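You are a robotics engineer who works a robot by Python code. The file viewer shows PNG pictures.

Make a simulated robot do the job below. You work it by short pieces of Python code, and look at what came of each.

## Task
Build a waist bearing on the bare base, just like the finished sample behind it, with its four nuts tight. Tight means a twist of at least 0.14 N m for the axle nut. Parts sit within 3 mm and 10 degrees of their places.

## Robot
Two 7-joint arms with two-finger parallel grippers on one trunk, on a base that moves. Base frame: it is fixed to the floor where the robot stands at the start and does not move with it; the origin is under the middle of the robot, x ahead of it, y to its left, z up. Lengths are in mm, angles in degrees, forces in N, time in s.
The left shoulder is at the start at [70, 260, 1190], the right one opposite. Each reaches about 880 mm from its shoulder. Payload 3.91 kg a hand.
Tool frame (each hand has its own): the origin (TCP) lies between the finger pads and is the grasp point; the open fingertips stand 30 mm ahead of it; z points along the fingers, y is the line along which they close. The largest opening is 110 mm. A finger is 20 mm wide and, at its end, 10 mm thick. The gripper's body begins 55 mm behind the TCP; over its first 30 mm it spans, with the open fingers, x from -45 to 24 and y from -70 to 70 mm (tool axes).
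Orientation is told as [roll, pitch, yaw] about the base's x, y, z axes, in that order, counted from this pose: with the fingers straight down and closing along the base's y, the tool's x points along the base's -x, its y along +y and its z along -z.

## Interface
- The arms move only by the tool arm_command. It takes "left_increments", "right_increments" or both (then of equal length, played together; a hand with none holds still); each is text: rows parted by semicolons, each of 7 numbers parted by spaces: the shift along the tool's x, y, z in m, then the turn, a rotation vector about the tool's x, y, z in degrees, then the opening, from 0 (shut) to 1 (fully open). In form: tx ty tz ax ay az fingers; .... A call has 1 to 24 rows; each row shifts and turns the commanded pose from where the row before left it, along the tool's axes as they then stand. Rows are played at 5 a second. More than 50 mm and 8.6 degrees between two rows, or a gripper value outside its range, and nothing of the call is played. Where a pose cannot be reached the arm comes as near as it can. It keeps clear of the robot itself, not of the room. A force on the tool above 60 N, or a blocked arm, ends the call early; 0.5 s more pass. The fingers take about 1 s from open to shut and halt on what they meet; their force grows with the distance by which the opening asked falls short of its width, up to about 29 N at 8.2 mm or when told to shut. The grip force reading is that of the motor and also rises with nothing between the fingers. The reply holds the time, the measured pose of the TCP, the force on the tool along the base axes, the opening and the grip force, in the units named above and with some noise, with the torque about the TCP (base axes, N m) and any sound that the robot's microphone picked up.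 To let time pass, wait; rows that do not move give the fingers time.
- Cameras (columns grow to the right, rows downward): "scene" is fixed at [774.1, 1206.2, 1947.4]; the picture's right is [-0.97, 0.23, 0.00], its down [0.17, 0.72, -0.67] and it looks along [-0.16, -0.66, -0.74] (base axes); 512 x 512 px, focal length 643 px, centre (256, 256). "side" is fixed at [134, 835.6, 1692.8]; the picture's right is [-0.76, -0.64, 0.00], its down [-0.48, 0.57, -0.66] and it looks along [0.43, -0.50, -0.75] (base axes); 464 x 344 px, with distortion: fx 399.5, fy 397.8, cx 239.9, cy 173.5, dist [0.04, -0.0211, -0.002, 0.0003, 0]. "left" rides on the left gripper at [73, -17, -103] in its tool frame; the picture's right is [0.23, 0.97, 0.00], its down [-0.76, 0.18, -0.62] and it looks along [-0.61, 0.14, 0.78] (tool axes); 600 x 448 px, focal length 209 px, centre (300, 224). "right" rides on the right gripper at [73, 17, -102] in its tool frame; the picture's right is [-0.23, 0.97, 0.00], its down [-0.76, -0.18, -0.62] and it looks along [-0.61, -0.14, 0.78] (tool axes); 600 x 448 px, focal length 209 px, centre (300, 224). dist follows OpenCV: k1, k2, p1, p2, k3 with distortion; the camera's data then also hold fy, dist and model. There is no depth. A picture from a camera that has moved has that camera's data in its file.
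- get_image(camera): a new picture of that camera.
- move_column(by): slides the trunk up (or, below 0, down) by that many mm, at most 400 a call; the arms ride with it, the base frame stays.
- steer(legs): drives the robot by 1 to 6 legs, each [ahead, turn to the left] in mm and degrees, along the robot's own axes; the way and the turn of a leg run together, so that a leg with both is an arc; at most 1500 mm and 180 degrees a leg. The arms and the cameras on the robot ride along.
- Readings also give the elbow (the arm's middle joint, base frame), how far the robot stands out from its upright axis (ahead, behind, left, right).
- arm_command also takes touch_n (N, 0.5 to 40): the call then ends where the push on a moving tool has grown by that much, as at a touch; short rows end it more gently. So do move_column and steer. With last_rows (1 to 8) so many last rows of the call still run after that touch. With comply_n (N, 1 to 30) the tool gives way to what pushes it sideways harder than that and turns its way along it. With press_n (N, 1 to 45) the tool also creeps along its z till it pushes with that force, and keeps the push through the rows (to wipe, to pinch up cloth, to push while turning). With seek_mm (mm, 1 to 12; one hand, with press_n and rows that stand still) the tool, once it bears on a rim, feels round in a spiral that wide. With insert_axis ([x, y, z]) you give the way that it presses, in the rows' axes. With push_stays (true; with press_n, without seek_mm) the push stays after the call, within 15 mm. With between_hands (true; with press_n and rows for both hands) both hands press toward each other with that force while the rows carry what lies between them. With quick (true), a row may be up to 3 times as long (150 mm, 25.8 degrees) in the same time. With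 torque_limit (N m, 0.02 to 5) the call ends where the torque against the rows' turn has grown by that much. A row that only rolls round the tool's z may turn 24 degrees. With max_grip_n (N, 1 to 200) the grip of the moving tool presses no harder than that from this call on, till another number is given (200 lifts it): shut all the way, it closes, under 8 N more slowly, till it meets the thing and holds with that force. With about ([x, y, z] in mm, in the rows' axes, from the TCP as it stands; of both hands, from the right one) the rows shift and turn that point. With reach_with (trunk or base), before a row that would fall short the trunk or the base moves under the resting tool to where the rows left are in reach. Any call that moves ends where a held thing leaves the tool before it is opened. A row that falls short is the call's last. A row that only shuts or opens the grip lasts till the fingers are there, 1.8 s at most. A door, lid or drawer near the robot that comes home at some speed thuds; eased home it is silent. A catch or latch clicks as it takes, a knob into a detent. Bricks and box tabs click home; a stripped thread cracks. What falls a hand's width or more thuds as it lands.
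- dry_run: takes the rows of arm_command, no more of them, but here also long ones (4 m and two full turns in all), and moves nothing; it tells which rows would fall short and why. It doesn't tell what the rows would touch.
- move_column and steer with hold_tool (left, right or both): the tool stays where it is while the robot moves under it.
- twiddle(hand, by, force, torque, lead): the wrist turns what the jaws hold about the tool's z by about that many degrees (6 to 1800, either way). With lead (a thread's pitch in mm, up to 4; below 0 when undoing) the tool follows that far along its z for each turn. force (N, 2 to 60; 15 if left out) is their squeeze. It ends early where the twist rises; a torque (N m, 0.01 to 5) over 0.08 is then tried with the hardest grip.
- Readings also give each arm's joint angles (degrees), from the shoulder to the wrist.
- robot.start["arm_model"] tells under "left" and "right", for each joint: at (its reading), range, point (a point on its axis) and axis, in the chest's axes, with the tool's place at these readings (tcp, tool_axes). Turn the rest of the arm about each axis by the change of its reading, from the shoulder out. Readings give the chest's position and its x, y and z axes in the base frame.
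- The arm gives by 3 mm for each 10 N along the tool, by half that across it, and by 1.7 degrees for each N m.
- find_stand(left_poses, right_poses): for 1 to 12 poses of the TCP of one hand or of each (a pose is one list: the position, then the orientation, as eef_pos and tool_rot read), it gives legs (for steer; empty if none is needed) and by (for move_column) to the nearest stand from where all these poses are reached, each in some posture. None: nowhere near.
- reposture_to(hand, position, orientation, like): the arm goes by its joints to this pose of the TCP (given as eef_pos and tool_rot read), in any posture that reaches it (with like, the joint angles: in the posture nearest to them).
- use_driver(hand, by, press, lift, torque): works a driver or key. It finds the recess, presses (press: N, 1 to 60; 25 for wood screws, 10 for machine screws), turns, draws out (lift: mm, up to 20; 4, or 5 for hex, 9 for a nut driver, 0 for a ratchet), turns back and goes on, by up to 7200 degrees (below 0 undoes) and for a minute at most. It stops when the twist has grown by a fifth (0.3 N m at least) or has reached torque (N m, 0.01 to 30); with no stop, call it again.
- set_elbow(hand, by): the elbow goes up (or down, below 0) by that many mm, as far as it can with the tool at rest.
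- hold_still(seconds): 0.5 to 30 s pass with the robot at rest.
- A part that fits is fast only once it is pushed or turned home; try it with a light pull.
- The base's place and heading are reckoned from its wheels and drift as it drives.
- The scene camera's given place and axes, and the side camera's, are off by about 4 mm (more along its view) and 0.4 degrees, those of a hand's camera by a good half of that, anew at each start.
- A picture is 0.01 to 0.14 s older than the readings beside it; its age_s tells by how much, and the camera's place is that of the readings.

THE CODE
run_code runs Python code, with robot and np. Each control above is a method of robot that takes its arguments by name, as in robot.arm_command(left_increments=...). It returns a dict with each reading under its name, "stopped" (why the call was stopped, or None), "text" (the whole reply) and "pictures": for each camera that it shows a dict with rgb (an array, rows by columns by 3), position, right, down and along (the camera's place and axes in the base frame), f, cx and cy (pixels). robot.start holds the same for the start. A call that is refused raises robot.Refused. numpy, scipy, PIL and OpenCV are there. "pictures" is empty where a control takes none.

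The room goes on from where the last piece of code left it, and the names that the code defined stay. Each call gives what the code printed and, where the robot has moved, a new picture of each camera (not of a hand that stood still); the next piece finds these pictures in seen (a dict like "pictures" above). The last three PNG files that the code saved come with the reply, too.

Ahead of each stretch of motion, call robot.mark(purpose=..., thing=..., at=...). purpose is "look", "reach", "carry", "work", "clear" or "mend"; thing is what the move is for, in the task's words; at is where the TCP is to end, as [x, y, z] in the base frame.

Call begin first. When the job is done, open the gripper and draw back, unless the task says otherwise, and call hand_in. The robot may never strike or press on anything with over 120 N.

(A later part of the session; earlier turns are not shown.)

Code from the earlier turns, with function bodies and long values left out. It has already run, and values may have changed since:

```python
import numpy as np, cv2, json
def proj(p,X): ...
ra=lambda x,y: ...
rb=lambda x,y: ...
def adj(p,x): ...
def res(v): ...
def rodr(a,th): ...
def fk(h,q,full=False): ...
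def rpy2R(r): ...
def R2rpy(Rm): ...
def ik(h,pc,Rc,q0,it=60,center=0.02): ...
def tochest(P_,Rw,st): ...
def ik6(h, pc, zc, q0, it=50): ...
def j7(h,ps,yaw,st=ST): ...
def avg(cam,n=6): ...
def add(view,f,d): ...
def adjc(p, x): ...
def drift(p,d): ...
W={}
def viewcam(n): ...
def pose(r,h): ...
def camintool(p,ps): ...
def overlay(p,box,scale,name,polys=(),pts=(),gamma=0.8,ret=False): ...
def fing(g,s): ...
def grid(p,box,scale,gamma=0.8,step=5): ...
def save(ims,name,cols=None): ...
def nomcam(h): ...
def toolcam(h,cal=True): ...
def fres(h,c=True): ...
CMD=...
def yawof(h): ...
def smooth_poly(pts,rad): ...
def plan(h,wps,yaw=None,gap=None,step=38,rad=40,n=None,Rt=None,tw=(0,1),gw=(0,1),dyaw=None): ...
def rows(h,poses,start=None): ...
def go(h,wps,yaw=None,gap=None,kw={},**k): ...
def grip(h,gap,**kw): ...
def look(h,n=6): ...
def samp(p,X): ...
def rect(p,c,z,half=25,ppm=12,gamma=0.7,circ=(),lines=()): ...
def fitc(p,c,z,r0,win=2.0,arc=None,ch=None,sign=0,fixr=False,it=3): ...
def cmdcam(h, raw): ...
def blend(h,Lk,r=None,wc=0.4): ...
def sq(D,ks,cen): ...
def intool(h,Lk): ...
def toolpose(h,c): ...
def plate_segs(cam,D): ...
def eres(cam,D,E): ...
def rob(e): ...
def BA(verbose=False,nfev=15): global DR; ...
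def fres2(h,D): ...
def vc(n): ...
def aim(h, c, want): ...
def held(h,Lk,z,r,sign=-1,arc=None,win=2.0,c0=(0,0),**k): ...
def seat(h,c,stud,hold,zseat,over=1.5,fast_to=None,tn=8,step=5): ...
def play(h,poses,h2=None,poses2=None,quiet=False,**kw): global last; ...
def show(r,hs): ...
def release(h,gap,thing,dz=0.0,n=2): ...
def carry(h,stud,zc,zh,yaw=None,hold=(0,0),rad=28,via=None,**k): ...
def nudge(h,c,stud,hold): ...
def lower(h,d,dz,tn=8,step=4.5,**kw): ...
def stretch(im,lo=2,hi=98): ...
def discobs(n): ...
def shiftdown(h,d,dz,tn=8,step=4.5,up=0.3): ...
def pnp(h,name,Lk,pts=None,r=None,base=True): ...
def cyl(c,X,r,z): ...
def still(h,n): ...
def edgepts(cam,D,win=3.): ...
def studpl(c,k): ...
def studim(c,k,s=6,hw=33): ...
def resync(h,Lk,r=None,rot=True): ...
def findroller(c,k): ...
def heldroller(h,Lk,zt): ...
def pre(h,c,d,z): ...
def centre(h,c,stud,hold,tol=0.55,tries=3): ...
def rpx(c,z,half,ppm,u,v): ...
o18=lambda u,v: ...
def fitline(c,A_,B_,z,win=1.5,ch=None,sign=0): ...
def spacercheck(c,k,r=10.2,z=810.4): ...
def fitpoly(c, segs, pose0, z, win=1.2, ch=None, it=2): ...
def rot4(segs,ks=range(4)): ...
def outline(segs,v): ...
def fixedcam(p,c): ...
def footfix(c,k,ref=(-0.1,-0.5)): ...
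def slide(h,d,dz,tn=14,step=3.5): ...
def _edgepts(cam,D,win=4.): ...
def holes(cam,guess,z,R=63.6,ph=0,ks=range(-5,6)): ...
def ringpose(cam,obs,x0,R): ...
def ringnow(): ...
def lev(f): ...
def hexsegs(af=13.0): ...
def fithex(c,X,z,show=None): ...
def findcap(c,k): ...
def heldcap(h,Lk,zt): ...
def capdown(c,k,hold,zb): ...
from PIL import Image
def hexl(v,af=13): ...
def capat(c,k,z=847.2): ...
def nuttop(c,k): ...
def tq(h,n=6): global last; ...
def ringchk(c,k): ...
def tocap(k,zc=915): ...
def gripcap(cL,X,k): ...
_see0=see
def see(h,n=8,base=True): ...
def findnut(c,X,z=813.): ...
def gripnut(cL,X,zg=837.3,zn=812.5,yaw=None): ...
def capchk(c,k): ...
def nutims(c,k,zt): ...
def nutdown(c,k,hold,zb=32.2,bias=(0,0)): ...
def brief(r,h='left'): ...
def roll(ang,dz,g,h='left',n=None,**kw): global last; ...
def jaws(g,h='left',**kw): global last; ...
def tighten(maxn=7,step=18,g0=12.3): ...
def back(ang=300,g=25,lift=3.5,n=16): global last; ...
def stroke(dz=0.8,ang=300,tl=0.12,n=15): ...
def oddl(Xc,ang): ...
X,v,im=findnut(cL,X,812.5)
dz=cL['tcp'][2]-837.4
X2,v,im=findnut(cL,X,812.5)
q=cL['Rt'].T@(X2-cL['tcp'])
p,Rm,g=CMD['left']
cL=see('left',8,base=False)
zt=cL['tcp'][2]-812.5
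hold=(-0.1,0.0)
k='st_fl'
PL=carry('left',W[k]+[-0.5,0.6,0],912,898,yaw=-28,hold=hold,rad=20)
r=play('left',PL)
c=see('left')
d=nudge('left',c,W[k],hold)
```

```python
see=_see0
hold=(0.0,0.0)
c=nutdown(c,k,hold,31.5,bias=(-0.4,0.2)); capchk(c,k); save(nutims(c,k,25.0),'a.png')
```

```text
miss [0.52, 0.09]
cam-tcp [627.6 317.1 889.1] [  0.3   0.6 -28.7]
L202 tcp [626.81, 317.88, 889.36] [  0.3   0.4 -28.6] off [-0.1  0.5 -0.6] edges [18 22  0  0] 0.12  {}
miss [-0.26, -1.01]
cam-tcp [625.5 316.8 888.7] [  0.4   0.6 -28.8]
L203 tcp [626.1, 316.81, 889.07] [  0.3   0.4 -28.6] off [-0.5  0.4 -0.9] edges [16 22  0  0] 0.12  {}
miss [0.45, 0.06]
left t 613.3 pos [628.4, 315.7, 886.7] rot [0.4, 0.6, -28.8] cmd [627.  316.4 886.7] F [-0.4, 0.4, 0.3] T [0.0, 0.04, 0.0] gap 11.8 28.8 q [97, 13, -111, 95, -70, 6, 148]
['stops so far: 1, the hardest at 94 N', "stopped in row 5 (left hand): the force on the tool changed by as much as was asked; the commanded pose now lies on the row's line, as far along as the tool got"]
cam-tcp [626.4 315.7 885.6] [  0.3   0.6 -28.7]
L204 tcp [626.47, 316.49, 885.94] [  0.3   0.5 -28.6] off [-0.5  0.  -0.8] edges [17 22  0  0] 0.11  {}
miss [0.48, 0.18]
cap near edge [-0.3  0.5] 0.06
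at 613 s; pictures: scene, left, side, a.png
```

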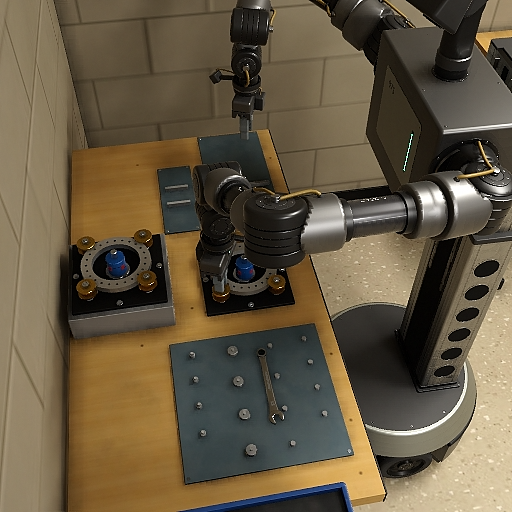

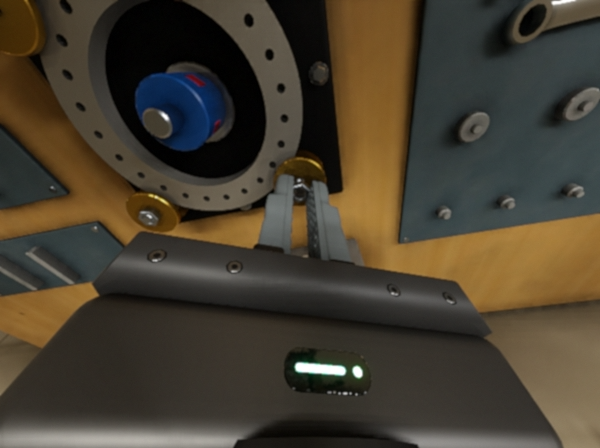

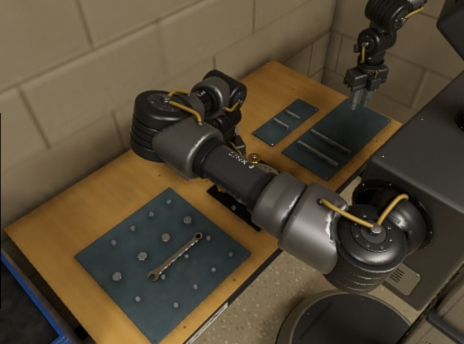

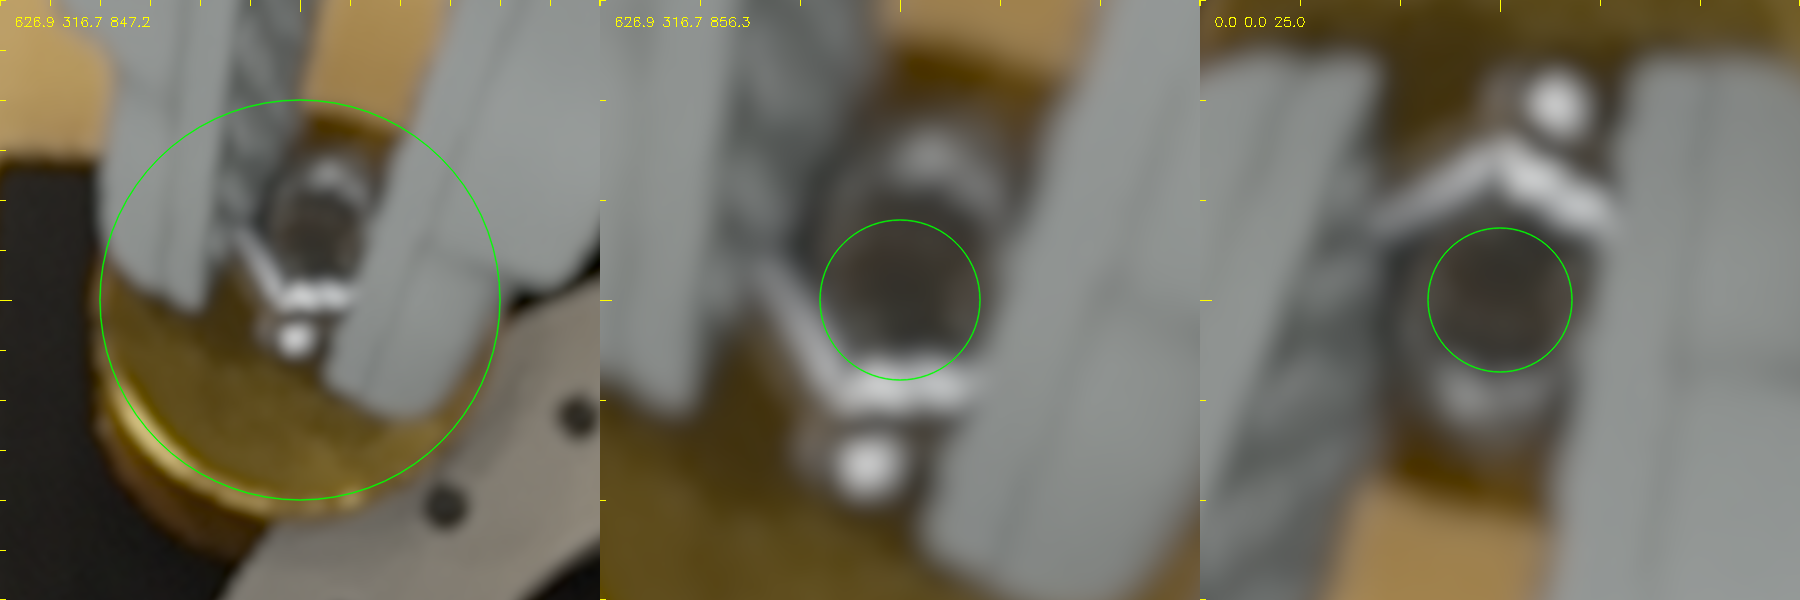

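```python
robot.mark(purpose='work',thing='axle nut',at=[W[k][0],W[k][1],880])
r=roll(300,1.7,0,n=15,torque_limit=0.12)
for i in range(2):
    if r['stopped']: break
    r=stroke(1.0)
Lk=look('left',4); resync('left',Lk); CMD['left'][2]=0
c=see('left',8); nudge('left',c,W[k],(0,0)); save(nutims(c,k,25.0),'a.png')
```

```text
t 616.6 pos [627.4, 315.6, 884.0] rot [0.5, -0.1, 31.6] F [0.1, 2.7, 0.8] Tz 0.03 gap 11.8 j7 -146.0 None []
t 621.1 pos [628.3, 315.4, 884.0] rot [0.2, 0.4, -28.6] F [0.6, 0.8, 0.6] Tz 0.02 gap 25.0 j7 148.0 None []
t 625.5 pos [628.2, 316.0, 882.8] rot [0.4, -0.1, 31.4] F [-0.8, 2.4, -0.3] Tz 0.02 gap 12.2 j7 -145.7 None []
t 629.8 pos [627.5, 315.5, 882.5] rot [0.2, 0.3, -28.3] F [0.4, 0.0, -1.1] Tz 0.02 gap 25.0 j7 148.8 None []
t 634.1 pos [626.4, 315.6, 881.0] rot [0.4, 0.0, 31.5] F [-0.5, 0.0, 0.3] Tz 0.0 gap 12.2 j7 -145.5 None []
cam-tcp [626.8 315.5 880.6] [ 0.5 -0.1 31.4]
cam-tcp [626.8 315.5 880.6] [ 0.5 -0.1 31.4]
L205 tcp [627.15, 316.27, 881.46] [ 0.5 -0.1 31.5] off [0.6 0.7 0.6] edges [19 18  0  0] 0.06  {}
miss [-0.2, 0.4]
at 634 s; pictures: scene, left, side, a.png
```

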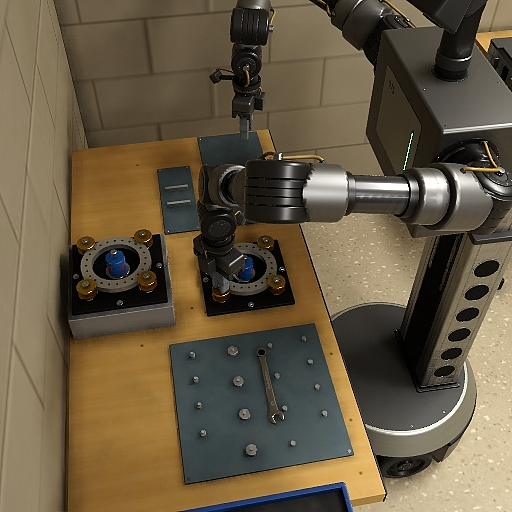

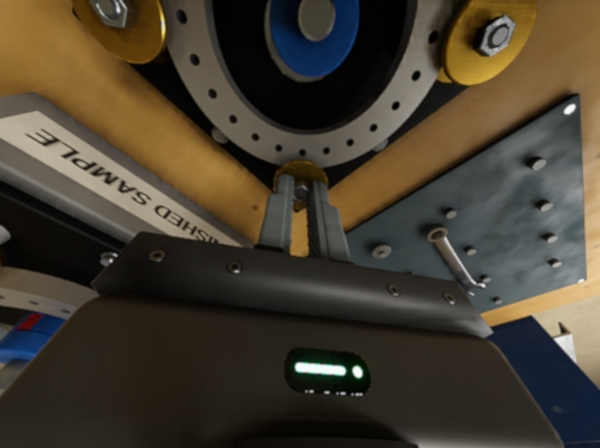

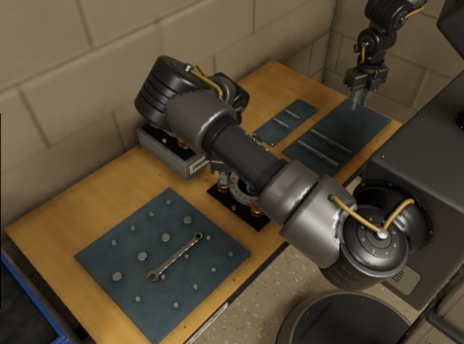

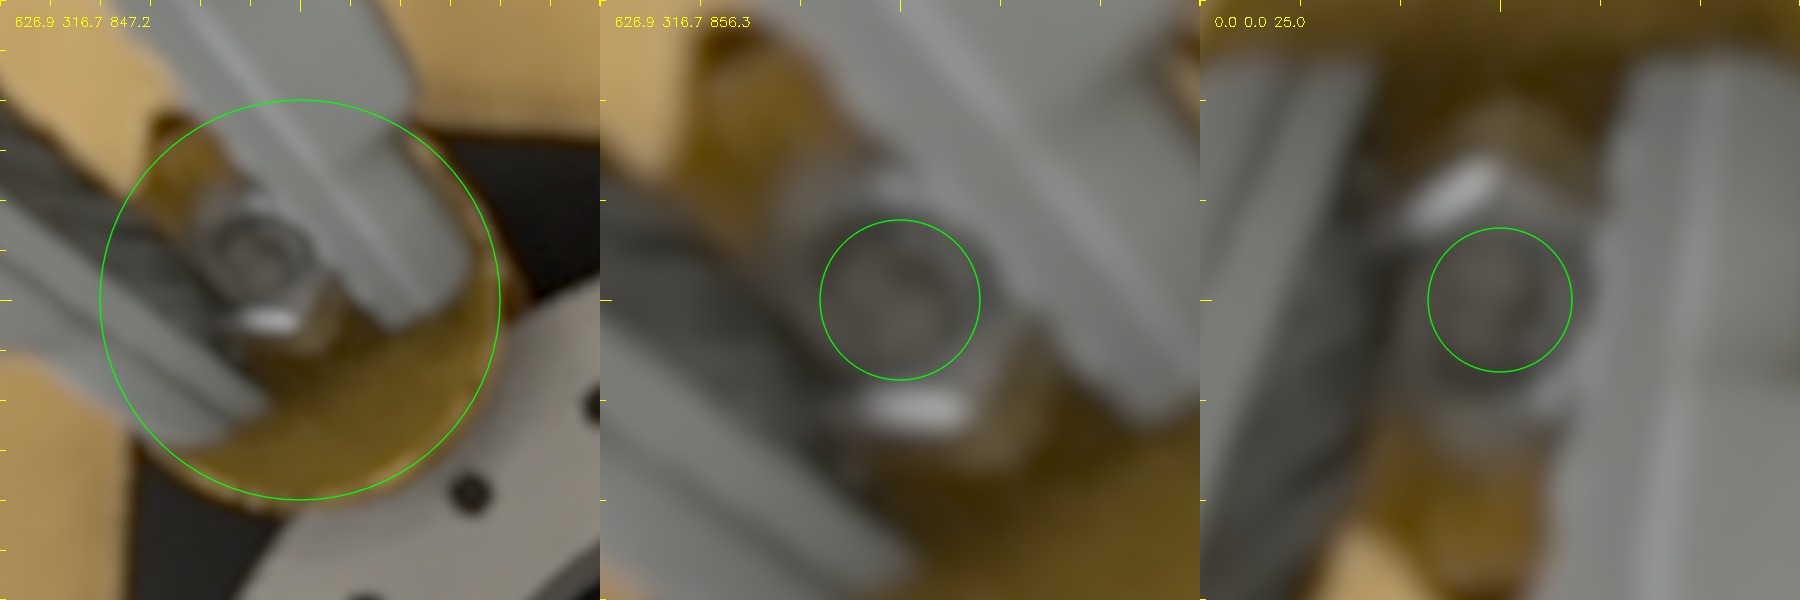

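```python
for i in range(3):
    r=stroke(0.4)
    if r['stopped']: break
Lk=look('left',4); resync('left',Lk); CMD['left'][2]=0
c=see('left',8); nudge('left',c,W[k],(0,0)); save(nutims(c,k,25.0),'a.png')
```

```text
t 638.6 pos [627.8, 315.3, 881.5] rot [0.1, 0.5, -28.4] F [0.4, 1.1, 0.0] Tz -0.01 gap 25.2 j7 147.8 None []
t 642.9 pos [628.5, 315.4, 880.0] rot [0.4, -0.1, 31.1] F [-0.1, 3.4, -0.3] Tz 0.02 gap 12.1 j7 -146.1 None []
t 647.6 pos [626.2, 315.6, 881.1] rot [0.4, 0.5, -28.4] F [-0.5, 0.8, -0.4] Tz -0.03 gap 25.3 j7 147.1 None []
t 651.8 pos [627.6, 315.5, 879.7] rot [0.5, 0.1, 31.5] F [-0.5, 1.3, -0.7] Tz 0.0 gap 12.5 j7 -145.8 None []
t 656.4 pos [627.7, 314.9, 881.2] rot [0.2, 0.5, -28.3] F [-0.7, -0.2, -0.2] Tz -0.02 gap 25.3 j7 146.7 None []
t 661.1 pos [627.9, 316.6, 879.8] rot [0.4, 0.0, 31.4] F [-1.5, -0.1, -2.8] Tz 0.04 gap 12.3 j7 -145.7 None []
cam-tcp [628.6 315.1 880.2] [ 0.3  0.2 31.4]
cam-tcp [628.6 315.1 880.2] [ 0.3  0.2 31.4]
L206 tcp [627.98, 316.86, 880.37] [ 0.4  0.  31.4] off [-0.3  1.   0.4] edges [19 18  0  0] 0.07  {}
miss [-1.03, -0.19]
at 661 s; pictures: scene, side, a.png
```

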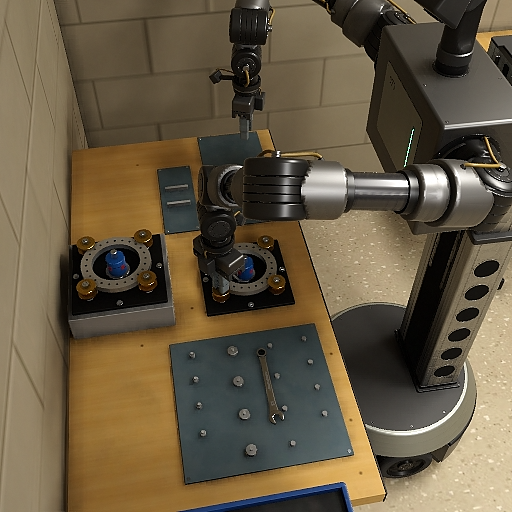

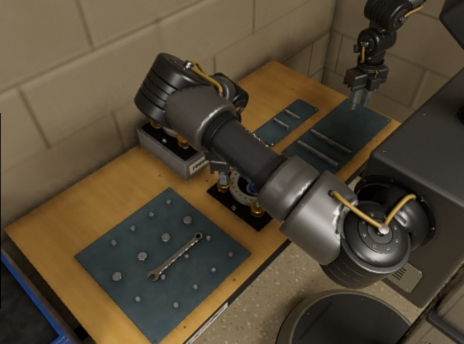

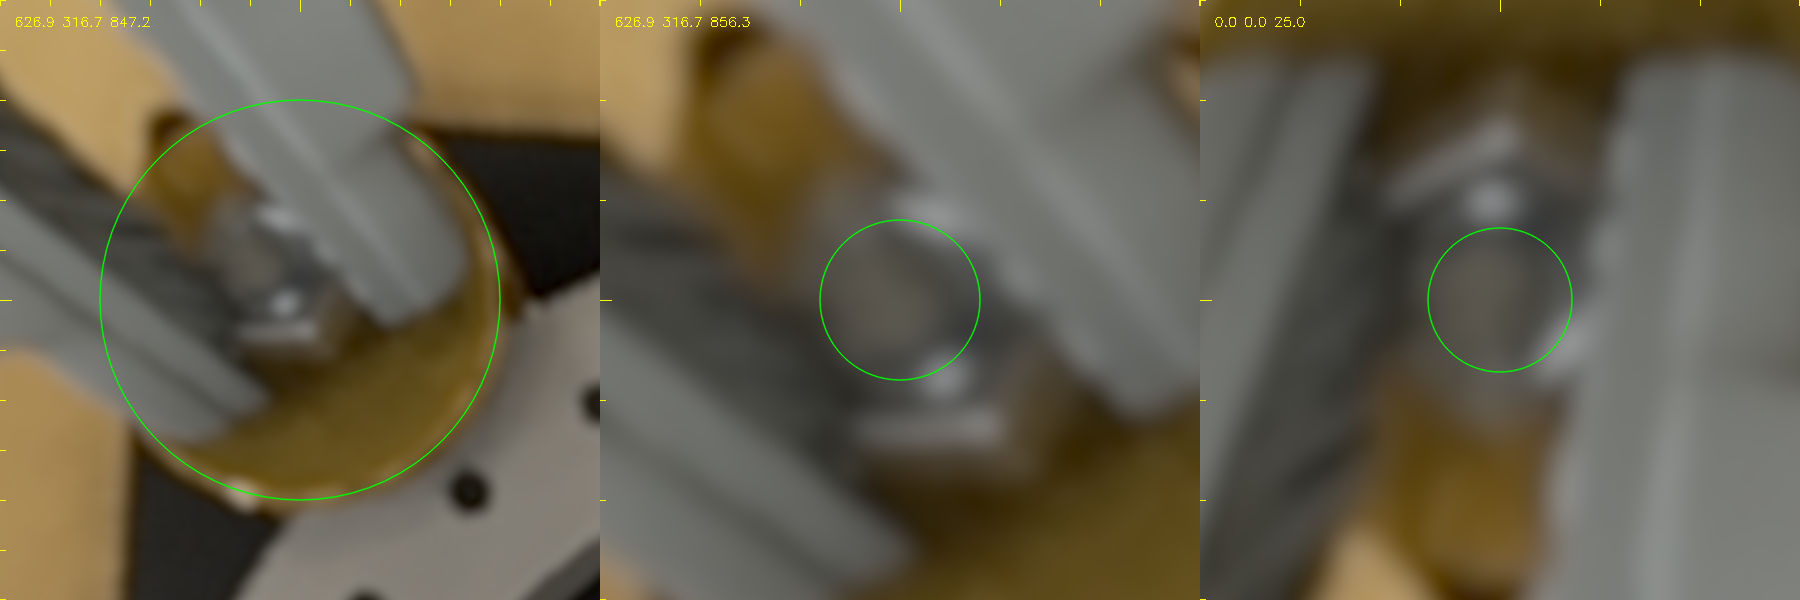

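```python
jaws(25); r=back(180,n=11)
if not r['stopped']:
    Lk=look('left',4); z=(Lk['tcp'][2]+r['left_eef_pos'][2])/2; print('z',z)
    if z>880.6: roll(0,z-879.9,18,n=1)
    brief(jaws(0)); r=roll(48,0.1,0,n=8,torque_limit=0.3)
    r=tighten(step=15,g0=12.3)
```

```text
t 665.3 pos [627.8, 314.4, 880.6] rot [-0.4, -0.1, -148.5] F [-0.2, 0.3, -0.2] Tz 0.01 gap 25.2 j7 26.7 None []
cam-tcp [627.5 315.6 881. ] [  -0.4    0.  -148.4]
z 880.7807862122013
t 666.0 pos [628.2, 314.8, 879.8] rot [-0.4, -0.1, -148.4] F [1.0, -0.2, 0.6] Tz -0.01 gap 18.4 j7 26.9 None []
t 666.8 pos [628.3, 315.3, 880.1] rot [-0.5, -0.1, -148.4] F [-0.4, 2.1, -0.3] Tz 0.02 gap 12.2 j7 26.8 None []
t 669.9 pos [628.3, 315.3, 880.0] rot [-0.5, -0.4, 163.9] F [-0.3, 1.4, 0.2] Tz 0.16 gap 12.3 j7 -19.2 None []
t 671.4 pos [628.4, 315.3, 880.0] rot [-0.2, -0.5, 148.9] F [-0.1, 0.9, 0.3] Tz 0.23 gap 12.3 j7 -33.2 None []
t 673.0 pos [628.4, 315.2, 880.0] rot [-0.3, -0.5, 133.9] F [0.3, 0.5, -0.1] Tz 0.22 gap 12.4 j7 -47.4 None []
t 674.4 pos [628.4, 315.1, 879.9] rot [-0.1, -0.6, 119.0] F [2.4, 1.3, -0.1] Tz 0.15 gap 13.2 j7 -61.6 None []
at 674 s; pictures: scene, left, side
```

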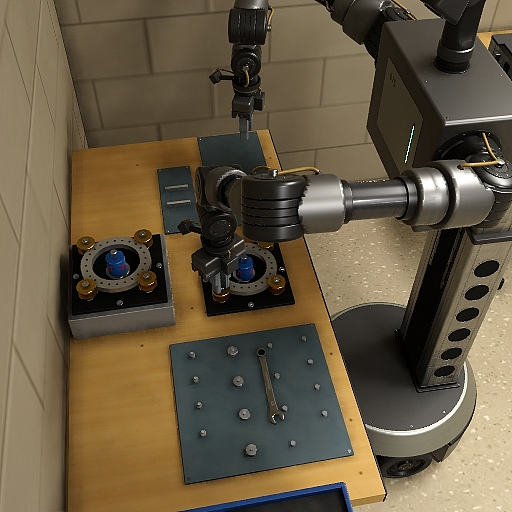

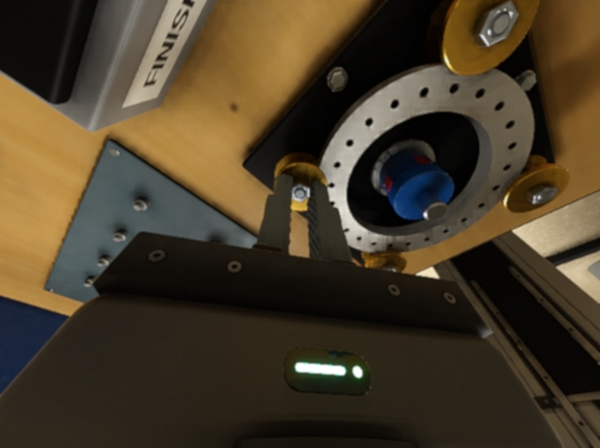

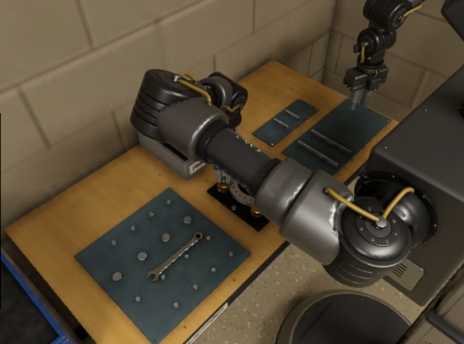

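```python
Lk=look('left',4); resync('left',Lk); CMD['left'][2]=0
p=CMD['left'][0].copy(); end=np.array([530.,520.,975.])
robot.mark(purpose='clear',thing='axle nut',at=end.tolist())
play('left',[(p+[0,0,0.5],CMD['left'][1],30)],quiet=True)
PL=plan('left',[[p[0],p[1],940],end],gap=60,rad=30,gw=(0.3,1.0)); print(robot.dry_run(left_increments=rows('left',PL))['text'][:100])
r=play('left',PL)
ps=fixedcam(avg('scene',16),'scene'); pd=fixedcam(avg('side',16),'side'); cL=see('left',12,base=False); cR=look('right',12)
def crop(p_,X,half,s):
    uv=proj(p_,X)[0]; im=np.clip(p_['rgb'],0,255).astype(np.uint8); im=(255*(im/255.)**0.7).astype(np.uint8)
    M=np.array([[s,0,half*s-uv[0]*s],[0,s,half*s-uv[1]*s]]); return cv2.warpAffine(im,M,(2*half*s,2*half*s),flags=cv2.INTER_CUBIC)
save([crop(ps,[840,242,900],60,6),crop(ps,[561,258,835],60,6),crop(pd,[840,242,900],45,8),crop(pd,[561,258,835],45,8)],'a.png',cols=2)
Image.fromarray((255*(np.clip(cL['rgb'],0,255)/255.)**0.7).astype(np.uint8)).resize((1500,1120),Image.LANCZOS).save('b.png')
```

```text
cam-tcp [629.2 315.4 879.3] [ -0.1  -0.4 119. ]
every row is in reach
left t 677.3 pos [531.2, 521.6, 975.5] rot [0.3, -0.5, 118.4] cmd [530. 520. 975.] F [-0.5, -0.3, 0.3] T [0.01, 0.0, -0.03] gap 60.1 0.1 q [119, 46, -124, 132, -68, 7, -65]
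['stops so far: 1, the hardest at 94 N']
cam-tcp [529.3 521.  975.7] [  0.2  -0.3 118.3]
L207 tcp [530.16, 520.77, 975.35] [  0.1  -0.5 118.6] off [0.2 0.8 0.4] edges [0 0 0 0] 0.00  {}
cam-tcp [ 469.4 -110.2  958.4] [  0.1   0.7 152.8]
at 677 s; pictures: scene, left, side, a.png, b.png
```

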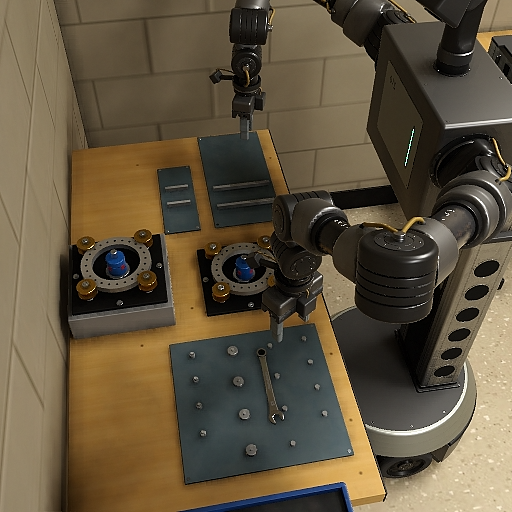

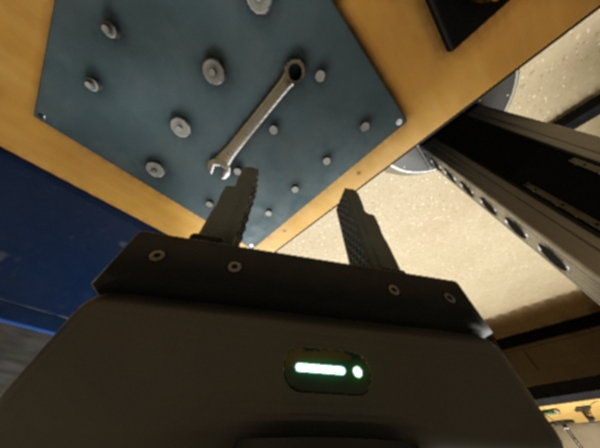

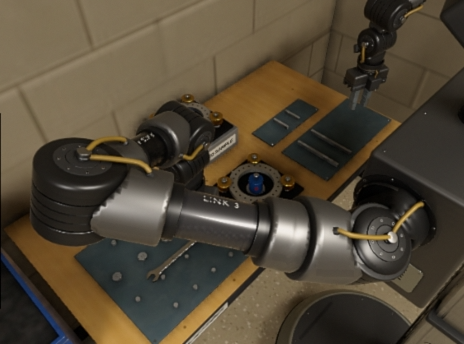

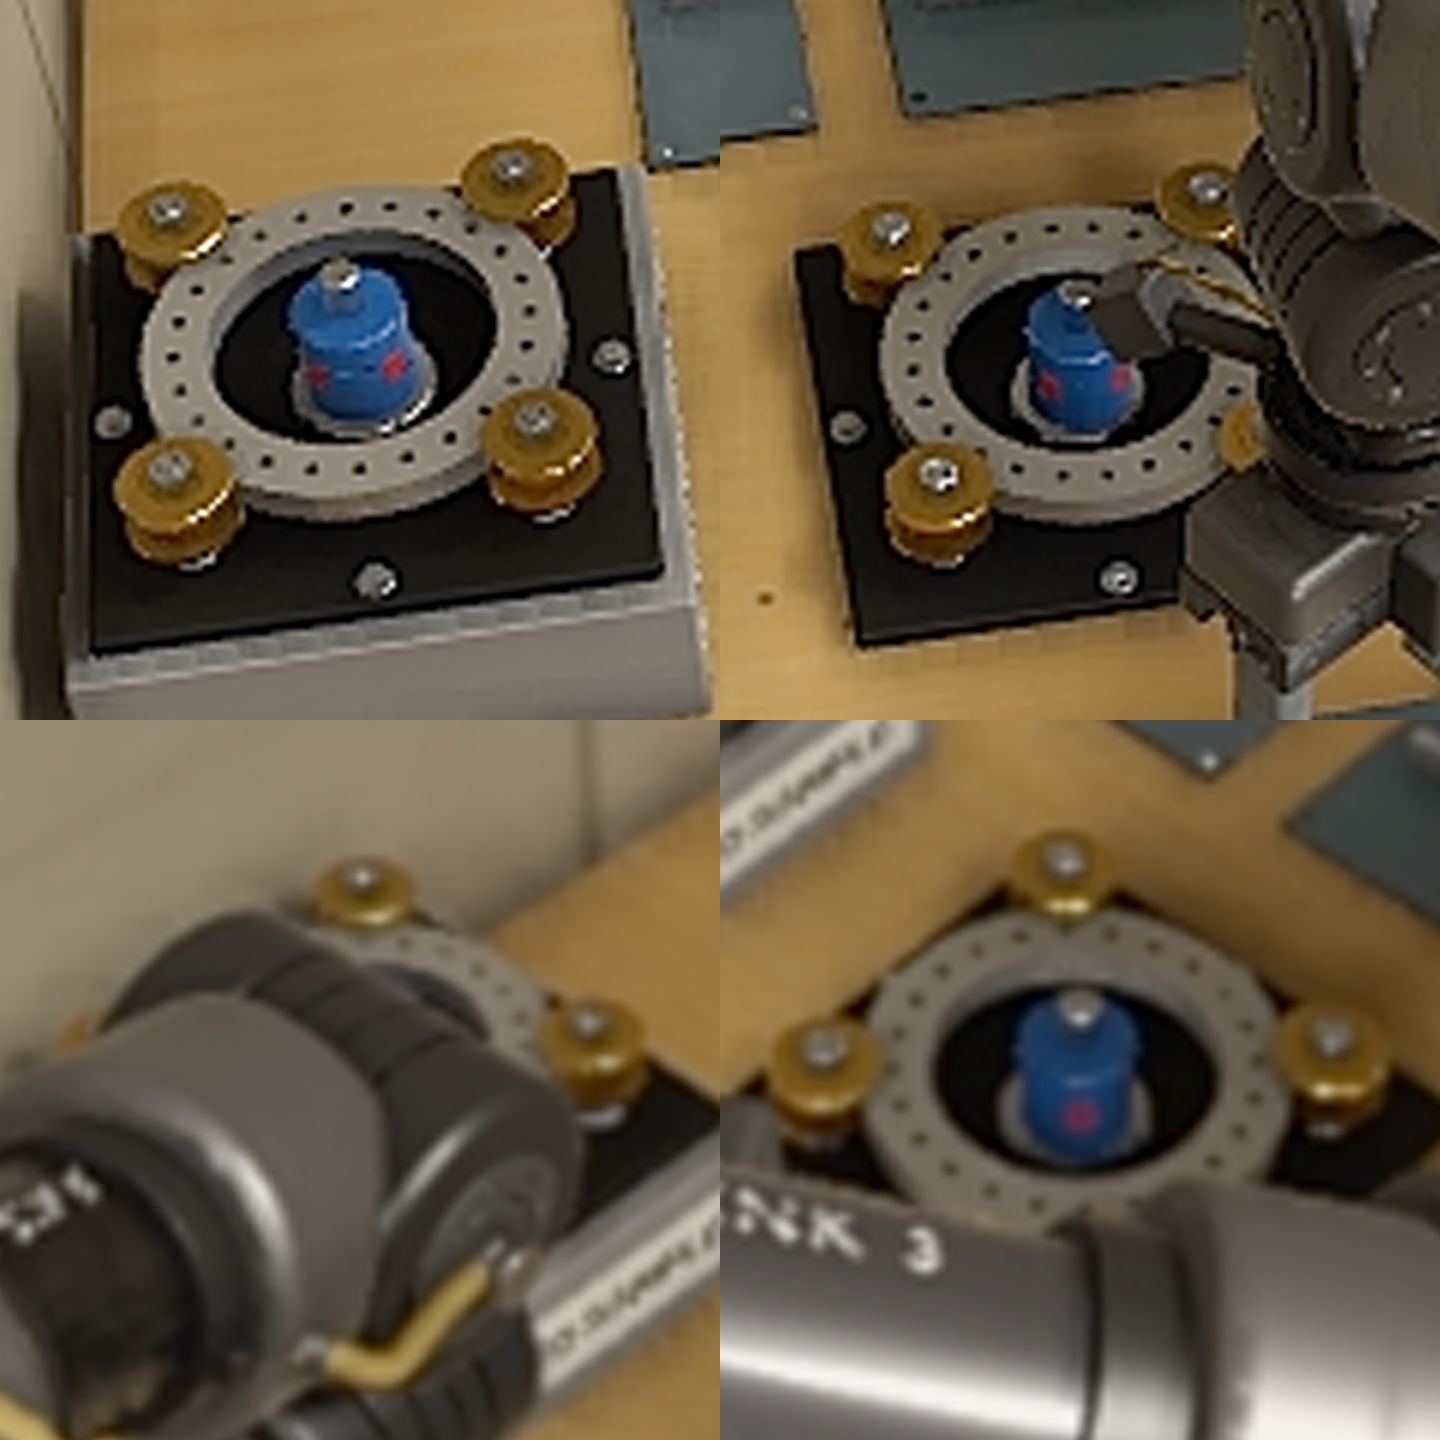

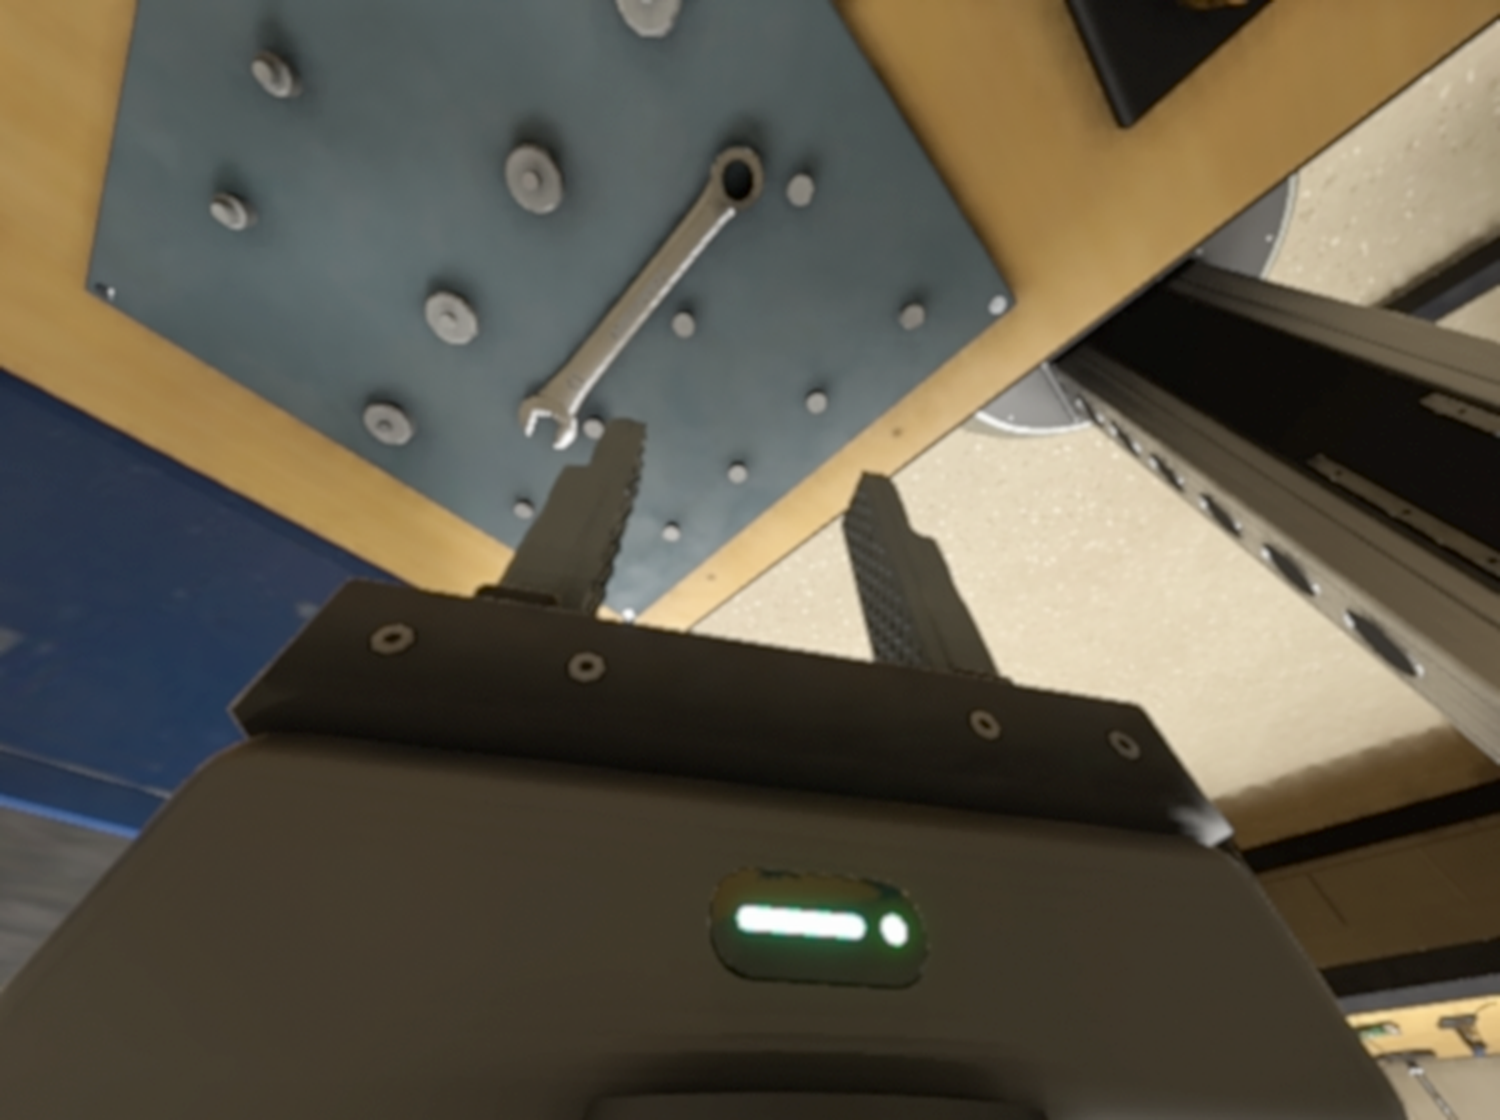

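```python
Sc=np.mean([W[s_] for s_ in ['S_nl','S_nr','S_fl','S_fr']],0); Bc=np.mean([W[s_] for s_ in ['st_nl','st_nr','st_fl','st_fr']],0); print(Sc,Bc,Sc-Bc,W['S_shaft'])
def unwrap(c,C,r,z0,z1,a0,a1,ppm=8):
    A=np.radians(np.arange(a0,a1,0.3)); Z=np.arange(z1,z0,-1/ppm)
    X=np.stack([C[0]+r*np.cos(A)[None,:]+0*Z[:,None],C[1]+r*np.sin(A)[None,:]+0*Z[:,None],Z[:,None]+0*A[None,:]],-1)
    I=samp(c,X); im=(255*(np.clip(I,0,255)/255)**0.6).astype(np.uint8).copy()
    red=np.clip(I[...,0]-0.5*(I[...,1]+I[...,2])-10,0,None)
    from scipy import ndimage as ni
    lb,n=ni.label(red>0.35*red.max())
    out=[]
    for i in range(1,n+1):
        m=lb==i
        if m.sum()>400:
            cy,cx=ni.center_of_mass(red*m); out.append((round(a0+cx*0.3,1),round(z1-cy/ppm,1)))
    print('red spots (azimuth, z)',out); return im
dzS=Sc[2]-Bc[2]
ps0=fixedcam(avg('scene',16),'scene')
ims=[unwrap(ps0,Sc,15.5,826+dzS,866+dzS,20,170),unwrap(ps0,Bc,15.5,826,866,20,170),unwrap(vc('L190'),Bc,15.5,826,866,90,240),unwrap(vc('L185'),Bc,15.5,826,866,-80,70)]
save(ims,'a.png',cols=2)
```

```text
[839.7 242.4 925.1] [561.2 257.8 856.3] [278.5 -15.4  68.8] [839.1 241.4 943.3]
red spots (azimuth, z) [(np.float64(145.5), np.float64(901.8))]
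red spots (azimuth, z) [(np.float64(33.1), np.float64(830.9)), (np.float64(152.6), np.float64(827.6))]
red spots (azimuth, z) [(np.float64(226.1), np.float64(830.8))]
red spots (azimuth, z) [(np.float64(55.7), np.float64(827.9)), (np.float64(-60.9), np.float64(827.4))]
at 677 s; pictures: a.png
```

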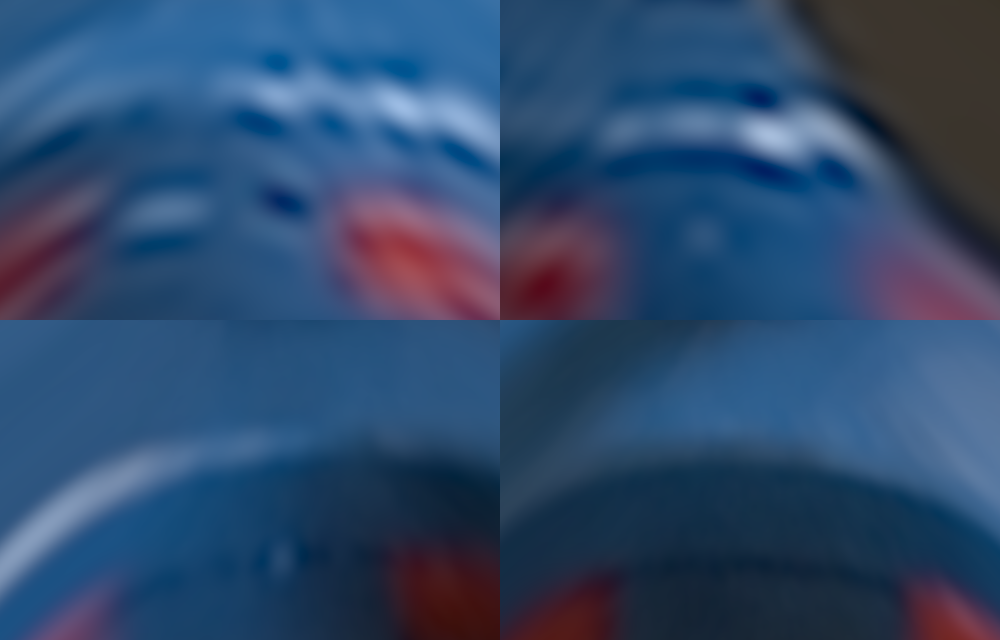

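```python
rr=19.8
ims=[unwrap(ps0,Sc,rr,820+dzS,864+dzS,10,180),unwrap(ps0,Bc,rr,820,864,10,180),unwrap(vc('L190'),Bc,rr,820,864,90,260),unwrap(vc('L185'),Bc,rr,820,864,-85,85)]
save(ims,'a.png',cols=2)
# same model drawn on sample and build in the scene picture
def drawn(p_,C,studs,dz,half=62,s=7):
    uv0=proj(p_,C+[0,0,-18])[0]; im=(255*(np.clip(p_['rgb'],0,255)/255.)**0.7).astype(np.uint8)
    M=np.array([[s,0,half*s-uv0[0]*s],[0,s,half*s-uv0[1]*s]]); im=cv2.warpAffine(im,M,(2*half*s,2*half*s),flags=cv2.INTER_CUBIC)
    def dr(X,r,z,col):
        q=(cyl(p_,X,r,z+dz)-uv0)*s+half*s; cv2.polylines(im,[(q*16).astype(np.int32)],True,col,1,cv2.LINE_AA,4)
    dr(C,74.8,842.6,(0,255,0)); dr(C,7,874,(0,255,0)); dr(C,19.8,856.5,(255,255,0))
    for st in studs: dr(W[st],20,847.2,(0,255,0)); dr(W[st],7,854.5,(255,0,255))
    return im
save([drawn(ps0,Sc,['S_nl','S_nr','S_fl','S_fr'],dzS),drawn(ps0,Bc,['st_nl','st_nr','st_fl','st_fr'],0)],'b.png')
```

```text
red spots (azimuth, z) [(np.float64(130.4), np.float64(908.6))]
red spots (azimuth, z) [(np.float64(44.7), np.float64(837.4)), (np.float64(146.2), np.float64(831.6))]
red spots (azimuth, z) [(np.float64(116.5), np.float64(831.5))]
red spots (azimuth, z) [(np.float64(44.2), np.float64(836.3)), (np.float64(-44.2), np.float64(838.4))]
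at 677 s; pictures: a.png, b.png
```

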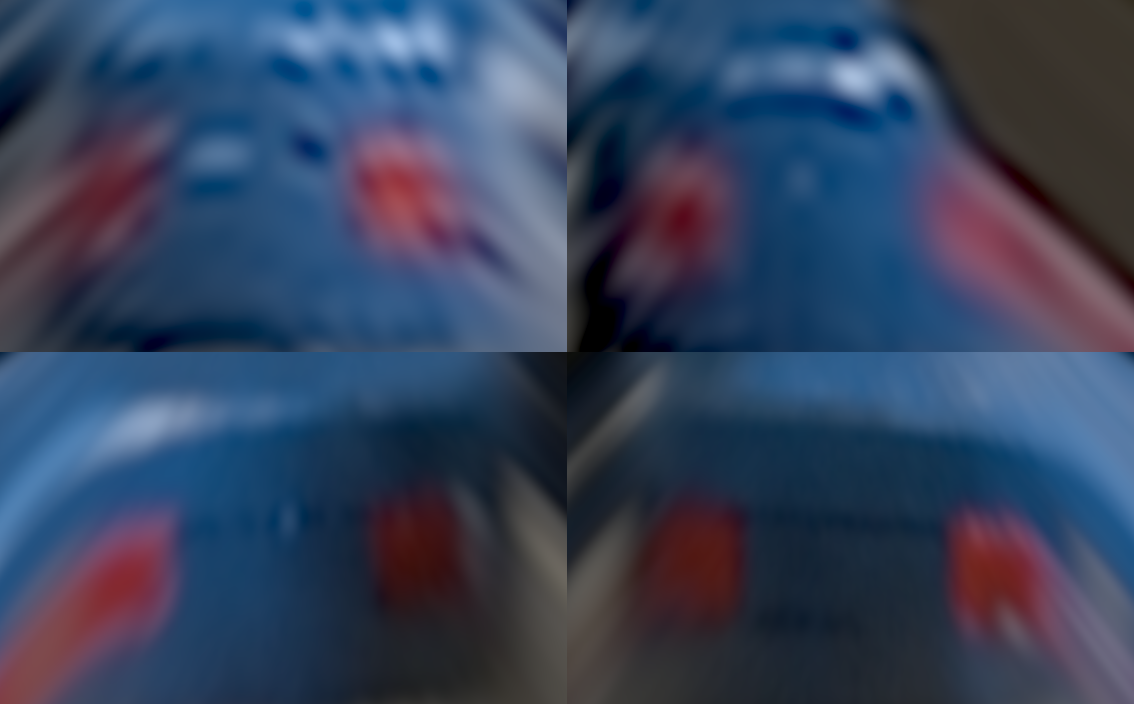

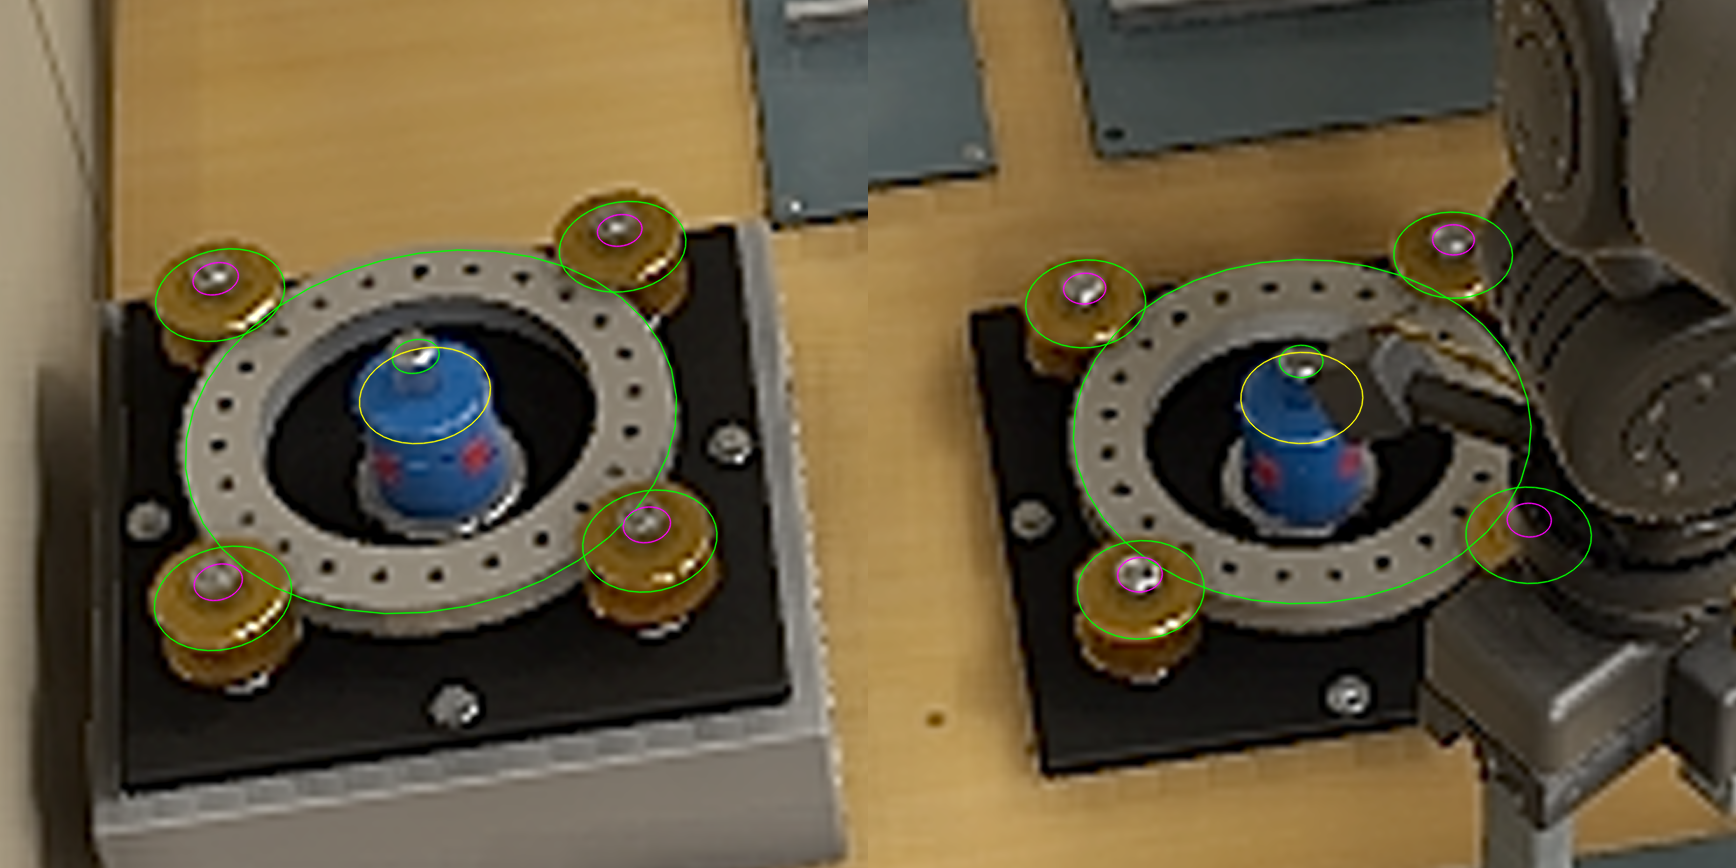

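Request:
hand_in()

```text
Handed in.
```

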